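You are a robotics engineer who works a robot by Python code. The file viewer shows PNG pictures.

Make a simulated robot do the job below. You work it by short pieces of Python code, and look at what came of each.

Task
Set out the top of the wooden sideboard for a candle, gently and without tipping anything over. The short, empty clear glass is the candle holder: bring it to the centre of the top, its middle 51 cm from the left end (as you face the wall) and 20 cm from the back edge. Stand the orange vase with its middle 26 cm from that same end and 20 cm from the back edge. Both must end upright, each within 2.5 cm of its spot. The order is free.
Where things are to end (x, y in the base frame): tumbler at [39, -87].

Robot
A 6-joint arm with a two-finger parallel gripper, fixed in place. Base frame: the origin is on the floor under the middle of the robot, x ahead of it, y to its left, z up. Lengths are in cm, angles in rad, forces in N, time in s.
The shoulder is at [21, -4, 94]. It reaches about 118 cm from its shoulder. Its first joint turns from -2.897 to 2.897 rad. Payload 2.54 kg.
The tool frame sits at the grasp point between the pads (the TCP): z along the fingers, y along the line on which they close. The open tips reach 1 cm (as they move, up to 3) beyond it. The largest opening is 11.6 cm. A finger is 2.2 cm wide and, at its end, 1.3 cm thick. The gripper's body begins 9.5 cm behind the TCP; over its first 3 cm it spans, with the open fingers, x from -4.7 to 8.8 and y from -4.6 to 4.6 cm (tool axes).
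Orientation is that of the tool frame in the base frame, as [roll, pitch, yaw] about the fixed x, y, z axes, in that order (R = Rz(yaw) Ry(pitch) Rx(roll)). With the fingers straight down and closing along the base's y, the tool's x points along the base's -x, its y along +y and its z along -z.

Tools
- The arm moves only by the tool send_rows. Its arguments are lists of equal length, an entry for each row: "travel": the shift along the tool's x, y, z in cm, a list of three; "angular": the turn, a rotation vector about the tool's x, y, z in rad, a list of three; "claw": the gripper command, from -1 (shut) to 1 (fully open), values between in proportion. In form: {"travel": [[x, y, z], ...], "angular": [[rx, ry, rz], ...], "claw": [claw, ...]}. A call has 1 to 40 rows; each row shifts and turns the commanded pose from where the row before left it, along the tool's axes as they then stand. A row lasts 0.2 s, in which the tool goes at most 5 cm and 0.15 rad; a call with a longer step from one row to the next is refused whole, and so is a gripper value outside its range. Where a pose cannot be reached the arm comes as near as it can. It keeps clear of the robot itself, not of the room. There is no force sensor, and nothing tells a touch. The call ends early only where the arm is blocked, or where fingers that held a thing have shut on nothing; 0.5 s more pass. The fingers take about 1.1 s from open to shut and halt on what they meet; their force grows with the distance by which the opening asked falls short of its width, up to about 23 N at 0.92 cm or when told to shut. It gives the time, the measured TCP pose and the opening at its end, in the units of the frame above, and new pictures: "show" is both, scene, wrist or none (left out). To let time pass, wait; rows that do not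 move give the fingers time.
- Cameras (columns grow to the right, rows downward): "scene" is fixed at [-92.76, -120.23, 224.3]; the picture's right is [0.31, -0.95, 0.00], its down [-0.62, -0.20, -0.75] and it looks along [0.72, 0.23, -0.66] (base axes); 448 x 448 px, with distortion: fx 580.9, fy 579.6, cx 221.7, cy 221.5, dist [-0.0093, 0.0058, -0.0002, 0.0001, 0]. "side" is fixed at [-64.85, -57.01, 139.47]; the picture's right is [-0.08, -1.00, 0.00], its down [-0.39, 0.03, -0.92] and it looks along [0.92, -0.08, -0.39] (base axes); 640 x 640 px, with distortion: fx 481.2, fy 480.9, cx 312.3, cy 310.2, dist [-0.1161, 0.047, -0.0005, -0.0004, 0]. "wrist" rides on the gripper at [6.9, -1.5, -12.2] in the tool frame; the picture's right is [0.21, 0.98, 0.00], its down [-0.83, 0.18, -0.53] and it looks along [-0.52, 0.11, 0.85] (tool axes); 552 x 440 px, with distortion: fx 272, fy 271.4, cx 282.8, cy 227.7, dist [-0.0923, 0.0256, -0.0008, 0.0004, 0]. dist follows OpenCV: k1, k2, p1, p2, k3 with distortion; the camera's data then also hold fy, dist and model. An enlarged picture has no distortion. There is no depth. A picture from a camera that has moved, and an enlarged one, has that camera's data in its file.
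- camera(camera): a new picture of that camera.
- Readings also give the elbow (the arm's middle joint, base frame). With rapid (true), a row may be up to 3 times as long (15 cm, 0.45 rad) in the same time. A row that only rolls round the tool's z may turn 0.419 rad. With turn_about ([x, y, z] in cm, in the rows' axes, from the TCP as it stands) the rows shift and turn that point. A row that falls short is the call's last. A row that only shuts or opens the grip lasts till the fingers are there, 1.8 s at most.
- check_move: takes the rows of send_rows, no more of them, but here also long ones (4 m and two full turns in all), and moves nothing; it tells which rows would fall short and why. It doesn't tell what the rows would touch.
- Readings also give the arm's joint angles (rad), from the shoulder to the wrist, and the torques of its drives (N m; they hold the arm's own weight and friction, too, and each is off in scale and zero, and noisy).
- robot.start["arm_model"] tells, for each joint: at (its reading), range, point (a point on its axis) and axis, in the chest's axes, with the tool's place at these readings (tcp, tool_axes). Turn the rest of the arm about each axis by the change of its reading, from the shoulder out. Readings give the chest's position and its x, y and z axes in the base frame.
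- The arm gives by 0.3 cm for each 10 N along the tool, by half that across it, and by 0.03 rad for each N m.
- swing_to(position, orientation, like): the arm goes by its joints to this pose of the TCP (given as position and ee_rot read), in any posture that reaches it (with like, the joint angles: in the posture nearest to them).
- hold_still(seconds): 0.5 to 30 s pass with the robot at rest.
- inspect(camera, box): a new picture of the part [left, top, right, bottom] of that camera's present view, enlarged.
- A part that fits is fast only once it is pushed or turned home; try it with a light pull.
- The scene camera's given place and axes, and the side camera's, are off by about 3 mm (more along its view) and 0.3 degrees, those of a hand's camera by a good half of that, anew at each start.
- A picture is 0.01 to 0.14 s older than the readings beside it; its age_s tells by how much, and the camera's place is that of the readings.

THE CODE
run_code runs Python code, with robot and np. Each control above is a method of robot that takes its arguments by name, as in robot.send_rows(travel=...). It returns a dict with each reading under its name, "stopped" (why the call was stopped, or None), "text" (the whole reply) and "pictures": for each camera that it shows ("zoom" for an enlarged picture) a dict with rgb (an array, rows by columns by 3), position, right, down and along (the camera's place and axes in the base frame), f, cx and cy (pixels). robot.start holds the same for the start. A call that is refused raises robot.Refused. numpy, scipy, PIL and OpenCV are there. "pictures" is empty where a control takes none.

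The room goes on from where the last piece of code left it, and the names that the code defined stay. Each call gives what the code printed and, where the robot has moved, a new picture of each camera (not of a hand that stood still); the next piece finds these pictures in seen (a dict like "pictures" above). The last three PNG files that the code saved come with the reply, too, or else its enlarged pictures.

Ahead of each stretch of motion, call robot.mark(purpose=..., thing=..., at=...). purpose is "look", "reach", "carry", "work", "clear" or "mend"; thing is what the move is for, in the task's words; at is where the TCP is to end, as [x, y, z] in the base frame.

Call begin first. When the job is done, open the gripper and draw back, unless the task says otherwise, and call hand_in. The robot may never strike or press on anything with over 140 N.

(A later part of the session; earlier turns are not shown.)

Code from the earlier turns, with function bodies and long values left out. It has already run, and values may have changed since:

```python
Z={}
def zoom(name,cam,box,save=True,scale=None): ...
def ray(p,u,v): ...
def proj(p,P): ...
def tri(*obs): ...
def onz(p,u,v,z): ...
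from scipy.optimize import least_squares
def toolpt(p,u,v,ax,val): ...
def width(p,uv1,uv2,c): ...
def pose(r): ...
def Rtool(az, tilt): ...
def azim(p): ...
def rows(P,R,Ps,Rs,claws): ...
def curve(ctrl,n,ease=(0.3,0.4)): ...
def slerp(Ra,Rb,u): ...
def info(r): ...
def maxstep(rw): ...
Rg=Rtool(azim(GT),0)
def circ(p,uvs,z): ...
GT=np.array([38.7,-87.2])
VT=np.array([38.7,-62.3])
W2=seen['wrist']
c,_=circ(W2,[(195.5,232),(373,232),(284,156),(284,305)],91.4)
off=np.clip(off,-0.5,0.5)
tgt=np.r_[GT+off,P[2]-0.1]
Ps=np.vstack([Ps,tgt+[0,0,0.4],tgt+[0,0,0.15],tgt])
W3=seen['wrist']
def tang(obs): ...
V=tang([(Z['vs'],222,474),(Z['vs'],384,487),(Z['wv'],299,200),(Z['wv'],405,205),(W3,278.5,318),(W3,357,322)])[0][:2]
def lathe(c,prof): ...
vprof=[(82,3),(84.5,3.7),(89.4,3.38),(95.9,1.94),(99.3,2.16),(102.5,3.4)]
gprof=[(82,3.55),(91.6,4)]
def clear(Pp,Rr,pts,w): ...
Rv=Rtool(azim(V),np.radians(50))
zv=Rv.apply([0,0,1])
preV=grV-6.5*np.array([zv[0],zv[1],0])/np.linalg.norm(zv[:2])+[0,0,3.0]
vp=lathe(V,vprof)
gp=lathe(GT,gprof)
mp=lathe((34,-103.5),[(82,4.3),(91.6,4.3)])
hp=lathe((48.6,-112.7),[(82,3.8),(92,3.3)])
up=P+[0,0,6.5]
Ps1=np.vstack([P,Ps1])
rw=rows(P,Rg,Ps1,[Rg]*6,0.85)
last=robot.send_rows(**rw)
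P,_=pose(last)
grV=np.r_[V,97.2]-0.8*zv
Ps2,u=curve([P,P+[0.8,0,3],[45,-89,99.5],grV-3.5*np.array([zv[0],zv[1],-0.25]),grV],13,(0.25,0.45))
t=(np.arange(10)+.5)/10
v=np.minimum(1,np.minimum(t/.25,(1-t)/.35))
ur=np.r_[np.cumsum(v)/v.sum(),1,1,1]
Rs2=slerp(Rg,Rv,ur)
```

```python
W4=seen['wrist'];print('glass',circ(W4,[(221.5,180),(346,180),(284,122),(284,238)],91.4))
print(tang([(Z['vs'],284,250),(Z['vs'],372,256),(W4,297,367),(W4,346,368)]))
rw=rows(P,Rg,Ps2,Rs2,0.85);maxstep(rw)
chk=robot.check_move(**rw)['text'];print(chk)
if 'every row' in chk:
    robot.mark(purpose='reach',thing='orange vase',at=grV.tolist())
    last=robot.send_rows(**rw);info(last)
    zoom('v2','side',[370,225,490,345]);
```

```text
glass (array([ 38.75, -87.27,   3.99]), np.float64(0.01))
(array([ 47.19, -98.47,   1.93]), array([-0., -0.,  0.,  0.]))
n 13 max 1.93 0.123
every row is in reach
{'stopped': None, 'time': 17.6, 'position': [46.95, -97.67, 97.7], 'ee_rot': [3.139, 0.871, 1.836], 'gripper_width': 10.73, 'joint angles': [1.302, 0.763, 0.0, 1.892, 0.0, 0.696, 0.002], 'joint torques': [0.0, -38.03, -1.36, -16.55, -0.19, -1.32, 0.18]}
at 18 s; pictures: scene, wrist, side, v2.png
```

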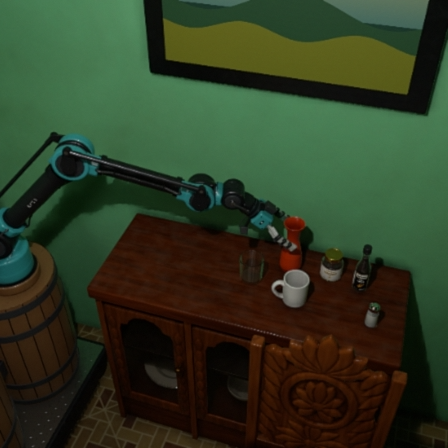

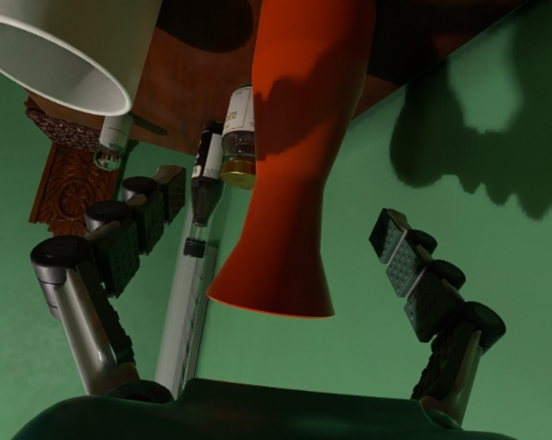

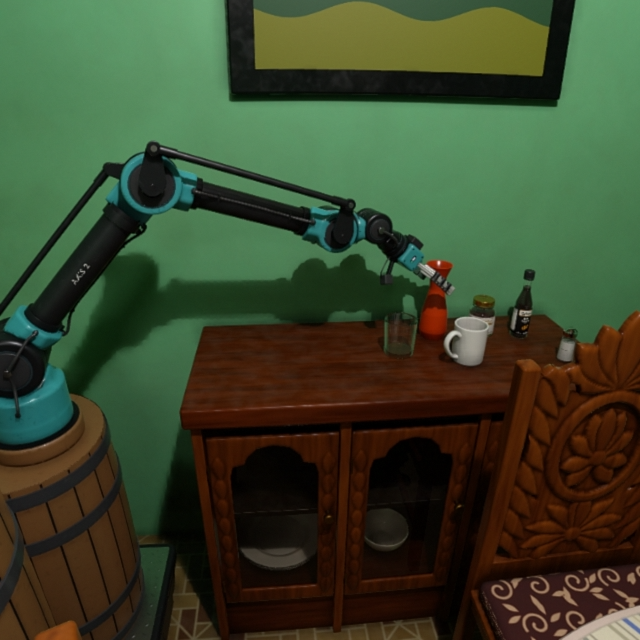

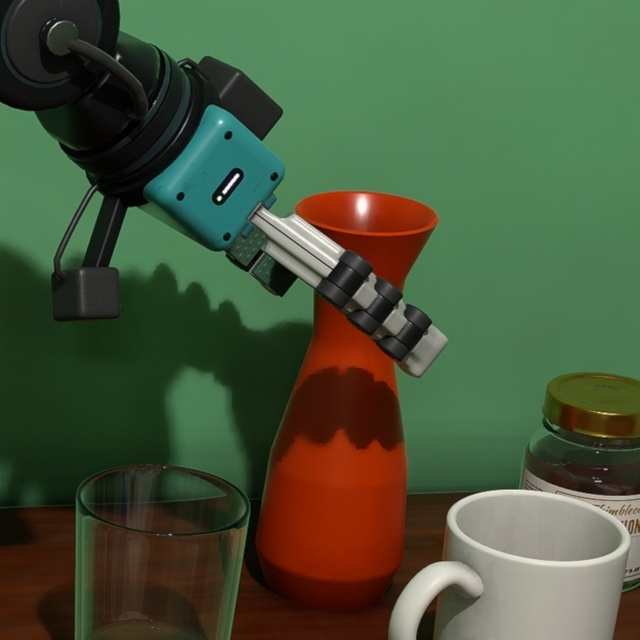

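```python
W5=seen['wrist'];P,R=pose(last)
for a,b in [((255,184),(324,191)),((240,241),(321,255)),((207,294),(334,316))]:
    w,m=width(W5,a,b,V);print(w,m,R.inv().apply(m-P))
w,m=width(W5,(255,184),(324,191),V)
if abs(R.inv().apply(m-P)[1])<0.35:
    robot.mark(purpose='reach',thing='orange vase',at=P.tolist())
    last=robot.send_rows(travel=[[0,0,0]],angular=[[0,0,0]],claw=[-0.55]);info(last)
    zoom('v3','side',[370,225,490,345]);
```

```text
3.76 [ 47.17 -98.22  96.  ] [0.92 0.06 1.55]
4.3 [ 47.19 -98.13  99.34] [-1.58  0.11 -0.67]
6.41 [ 47.01 -97.75 102.26] [-3.55  0.04 -2.86]
{'stopped': None, 'time': 18.9, 'position': [46.99, -97.72, 97.72], 'ee_rot': [3.137, 0.868, 1.836], 'gripper_width': 4.09, 'joint angles': [1.302, 0.764, 0.0, 1.887, 0.0, 0.7, 0.002], 'joint torques': [1.19, -39.0, -1.24, -15.87, -0.16, -1.34, 0.07]}
at 19 s; pictures: scene, wrist, side, v3.png
```

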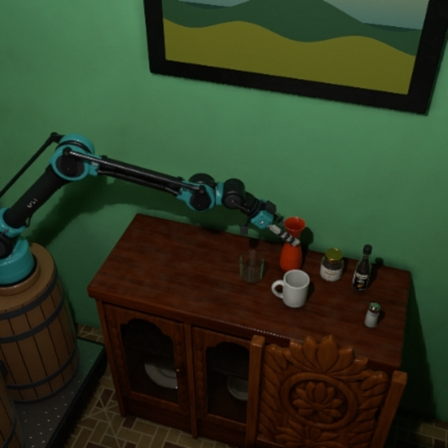

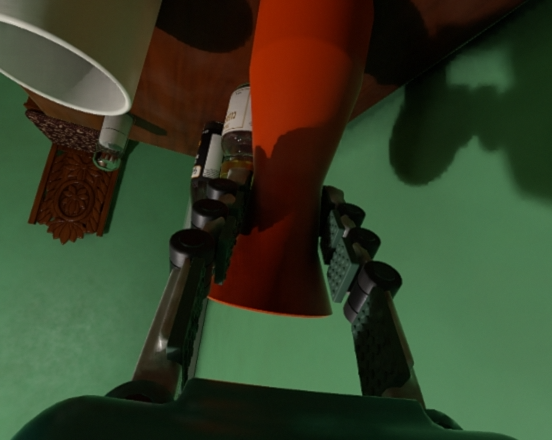

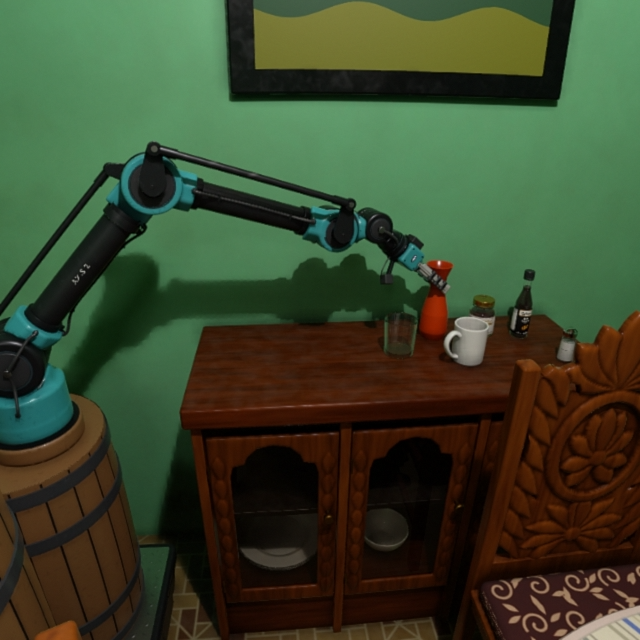

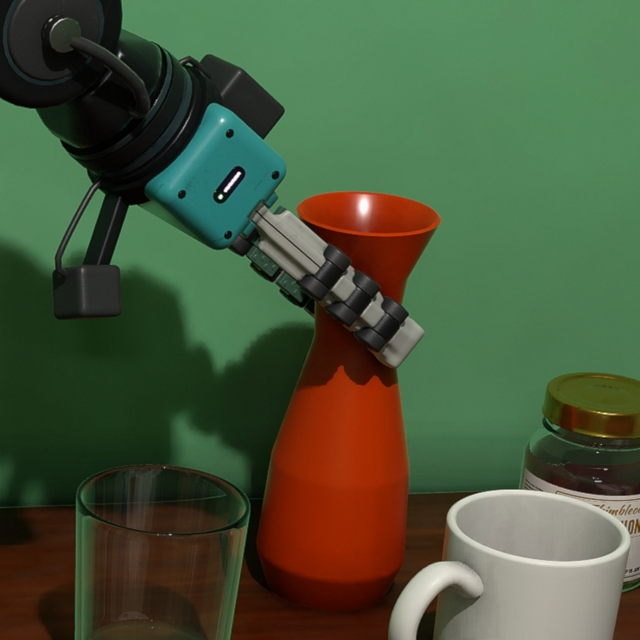

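```python
W6=seen['wrist'];P,R=pose(last);Pv0=P.copy()
Vn=V+[-0.05,0.0]
tgt=np.r_[VT+(P[:2]-Vn),P[2]-0.1]
Ps,u=curve([P,P+[0,0,9],P+[0.3,6,14],P+[-1,22,14],tgt+[0,0,10],tgt+[0,0,0.9]],24,(0.25,0.4))
Ps=np.vstack([Ps,tgt+[0,0,0.6],tgt+[0,0,0.35],tgt+[0,0,0.15],tgt])
from scipy.spatial import cKDTree
vp=lathe(Vn,vprof);tr=cKDTree(np.vstack([gp,mp,hp]))
cl=np.array([tr.query(vp+(p-P))[0].min() for p in Ps]);print(cl)
rw=rows(P,Rv,Ps,[Rv]*len(Ps),-0.55);maxstep(rw)
chk=robot.check_move(**rw)['text'];print(chk)
if 'every row' in chk and cl.min()>2.8:
    robot.mark(purpose='carry',thing='orange vase',at=tgt.tolist())
    last=robot.send_rows(**rw);info(last)
    zoom('v4','side',[235,245,355,365]);
```

```text
[ 6.12  6.13  6.16  6.25  5.78  5.28  4.39  3.98  4.11  4.34  4.74  5.69
  7.28  9.31 11.43 13.25 14.74 15.88 16.67 17.12 17.34 17.44 17.47 17.48
 17.5  17.51 17.52 17.52]
n 28 max 3.28 0.0
every row is in reach
{'stopped': None, 'time': 24.7, 'position': [38.43, -61.61, 97.78], 'ee_rot': [-3.14, 0.873, 1.838], 'gripper_width': 4.09, 'joint angles': [1.265, 0.017, 0.0, 2.253, -0.045, 0.698, 0.059], 'joint torques': [0.06, -15.84, -1.24, -14.43, -0.21, -1.61, 0.14]}
at 25 s; pictures: scene, wrist, side, v4.png
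```

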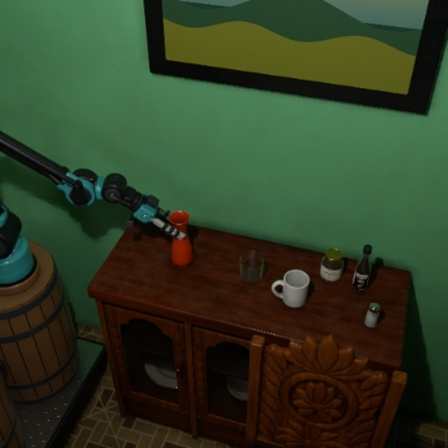

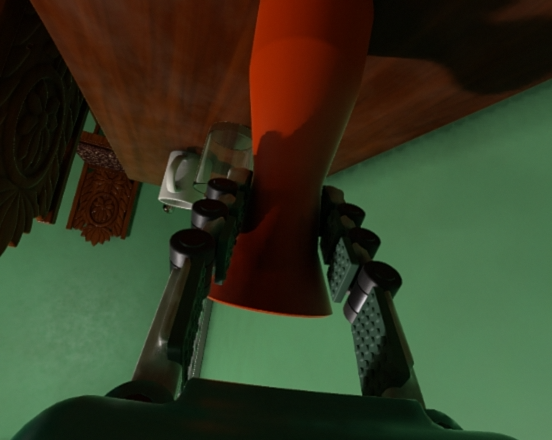

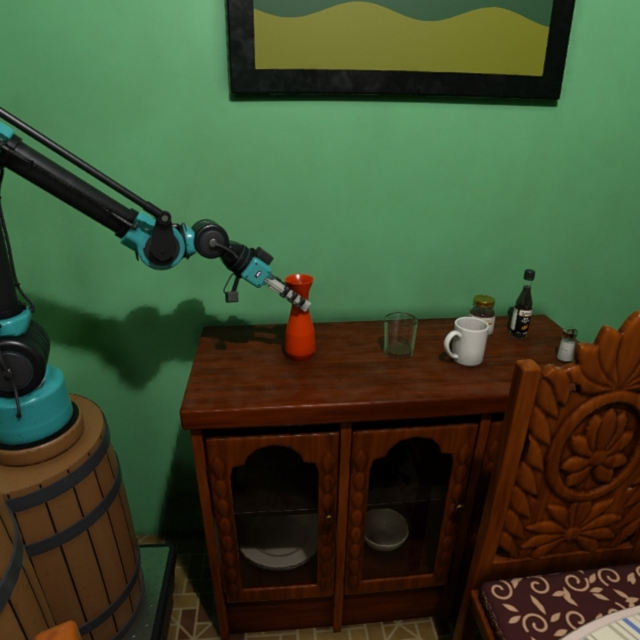

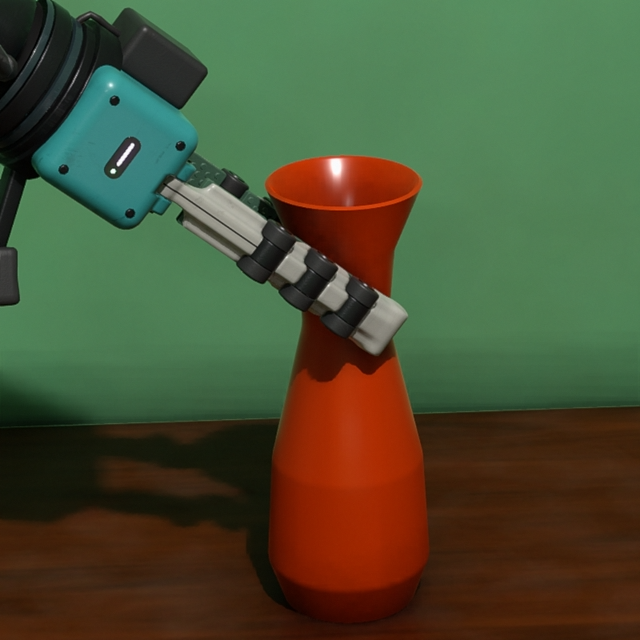

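```python
P,R=pose(last);P1=P-[0,0,0.14]
robot.mark(purpose='carry',thing='orange vase',at=P1.tolist())
last=robot.send_rows(**rows(P,Rv,[P1],[Rv],-0.55));info(last)
h=np.array([zv[0],zv[1],0]);h/=np.linalg.norm(h)
end=P1-14*h+[0,0,11]
Ps,_=curve([P1,P1-6*h+[0,0,3],end],9,(0.4,0.4))
vp=lathe(VT,vprof);print([clear(p,Rv,vp,11.6).min().round(1) for p in Ps])
rw=rows(P1,Rv,np.vstack([P1,P1,Ps]),[Rv]*11,[-0.1]+[1]*10);maxstep(rw)
chk=robot.check_move(**rw)['text'];print(chk)
if 'every row' in chk and last['joint torques'][5]>-1.5:
    robot.mark(purpose='clear',thing='orange vase',at=end.tolist())
    last=robot.send_rows(**rw);info(last)
    zoom('f1','side',[265,235,435,405]);zoom('f2','scene',[155,185,285,315])
```

```text
{'stopped': None, 'time': 25.1, 'position': [38.44, -61.6, 97.77], 'ee_rot': [3.141, 0.873, 1.838], 'gripper_width': 4.09, 'joint angles': [1.265, 0.019, 0.0, 2.255, -0.044, 0.698, 0.059], 'joint torques': [0.15, -14.61, -1.03, -11.94, 0.09, -0.38, 0.13]}
[np.float64(3.3), np.float64(3.4), np.float64(3.5), np.float64(4.0), np.float64(5.8), np.float64(8.3), np.float64(10.2), np.float64(11.4), np.float64(11.9)]
n 11 max 3.28 0.0
every row is in reach
{'stopped': None, 'time': 29.9, 'position': [34.67, -48.25, 108.49], 'ee_rot': [3.14, 0.873, 1.84], 'gripper_width': 11.57, 'joint angles': [1.25, -0.489, 0.0, 1.799, -0.063, 0.7, 0.082], 'joint torques': [0.62, -2.06, -1.23, -16.29, -0.12, -1.33, 0.11]}
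at 30 s; pictures: scene, wrist, side, f1.png, f2.png
```

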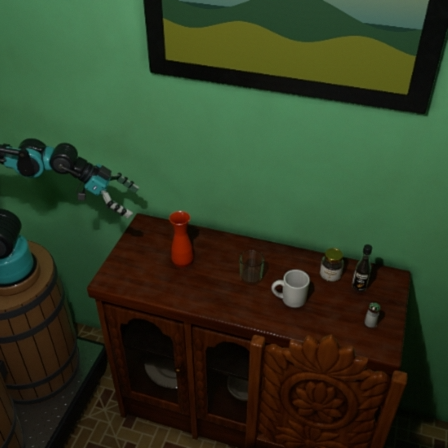

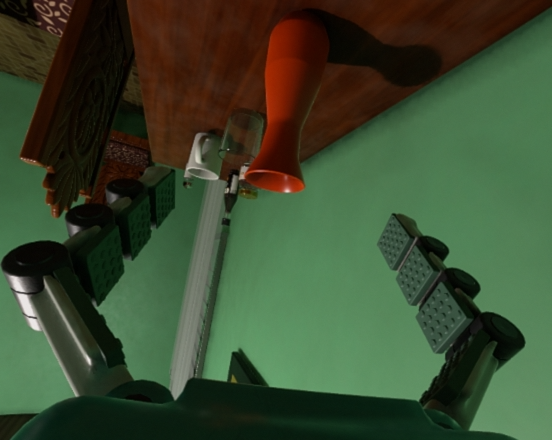

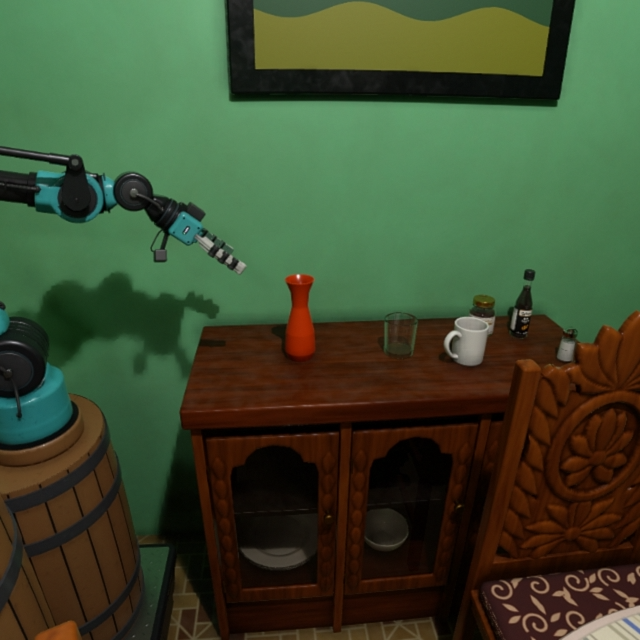

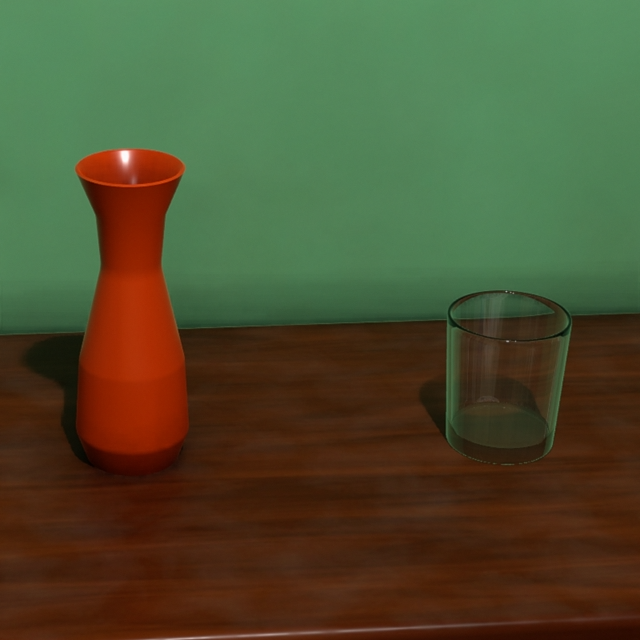

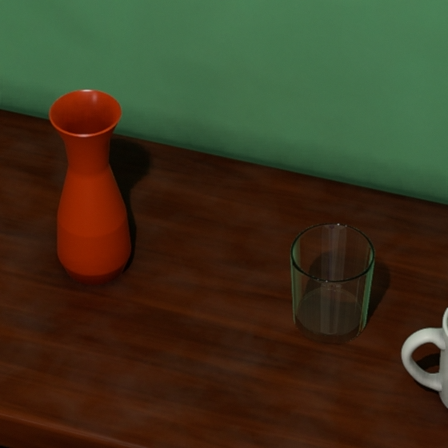

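```python
BL=tri((Z['ls'],317,80),(Z['lc'],300,35))[0]
for n,X in (('vase',tri((Z['f1'],130.5,167.5),(Z['f2'],85.5,113))[0]),('glass',tri((Z['f1'],510,316),(Z['f2'],333,253))[0])):
    print(n,X,'from left end',round(BL[1]-X[1],1),'from back',round(59.0-X[0],1))
print('vase by wrist+side',tri((Z['f1'],130.5,167.5),(seen['wrist'],275,181)))
```

```text
vase [ 39.15 -63.14 102.06] from left end 26.1 from back 19.8
glass [ 39.26 -87.8   90.99] from left end 50.7 from back 19.7
vase by wrist+side (array([ 38.96, -62.64, 102.27]), [0.2694299812146039, 0.2694299812146005])
at 30 s; pictures: none, as the robot has not moved
```

Request:
hand_in()

```text
Handed in.
```

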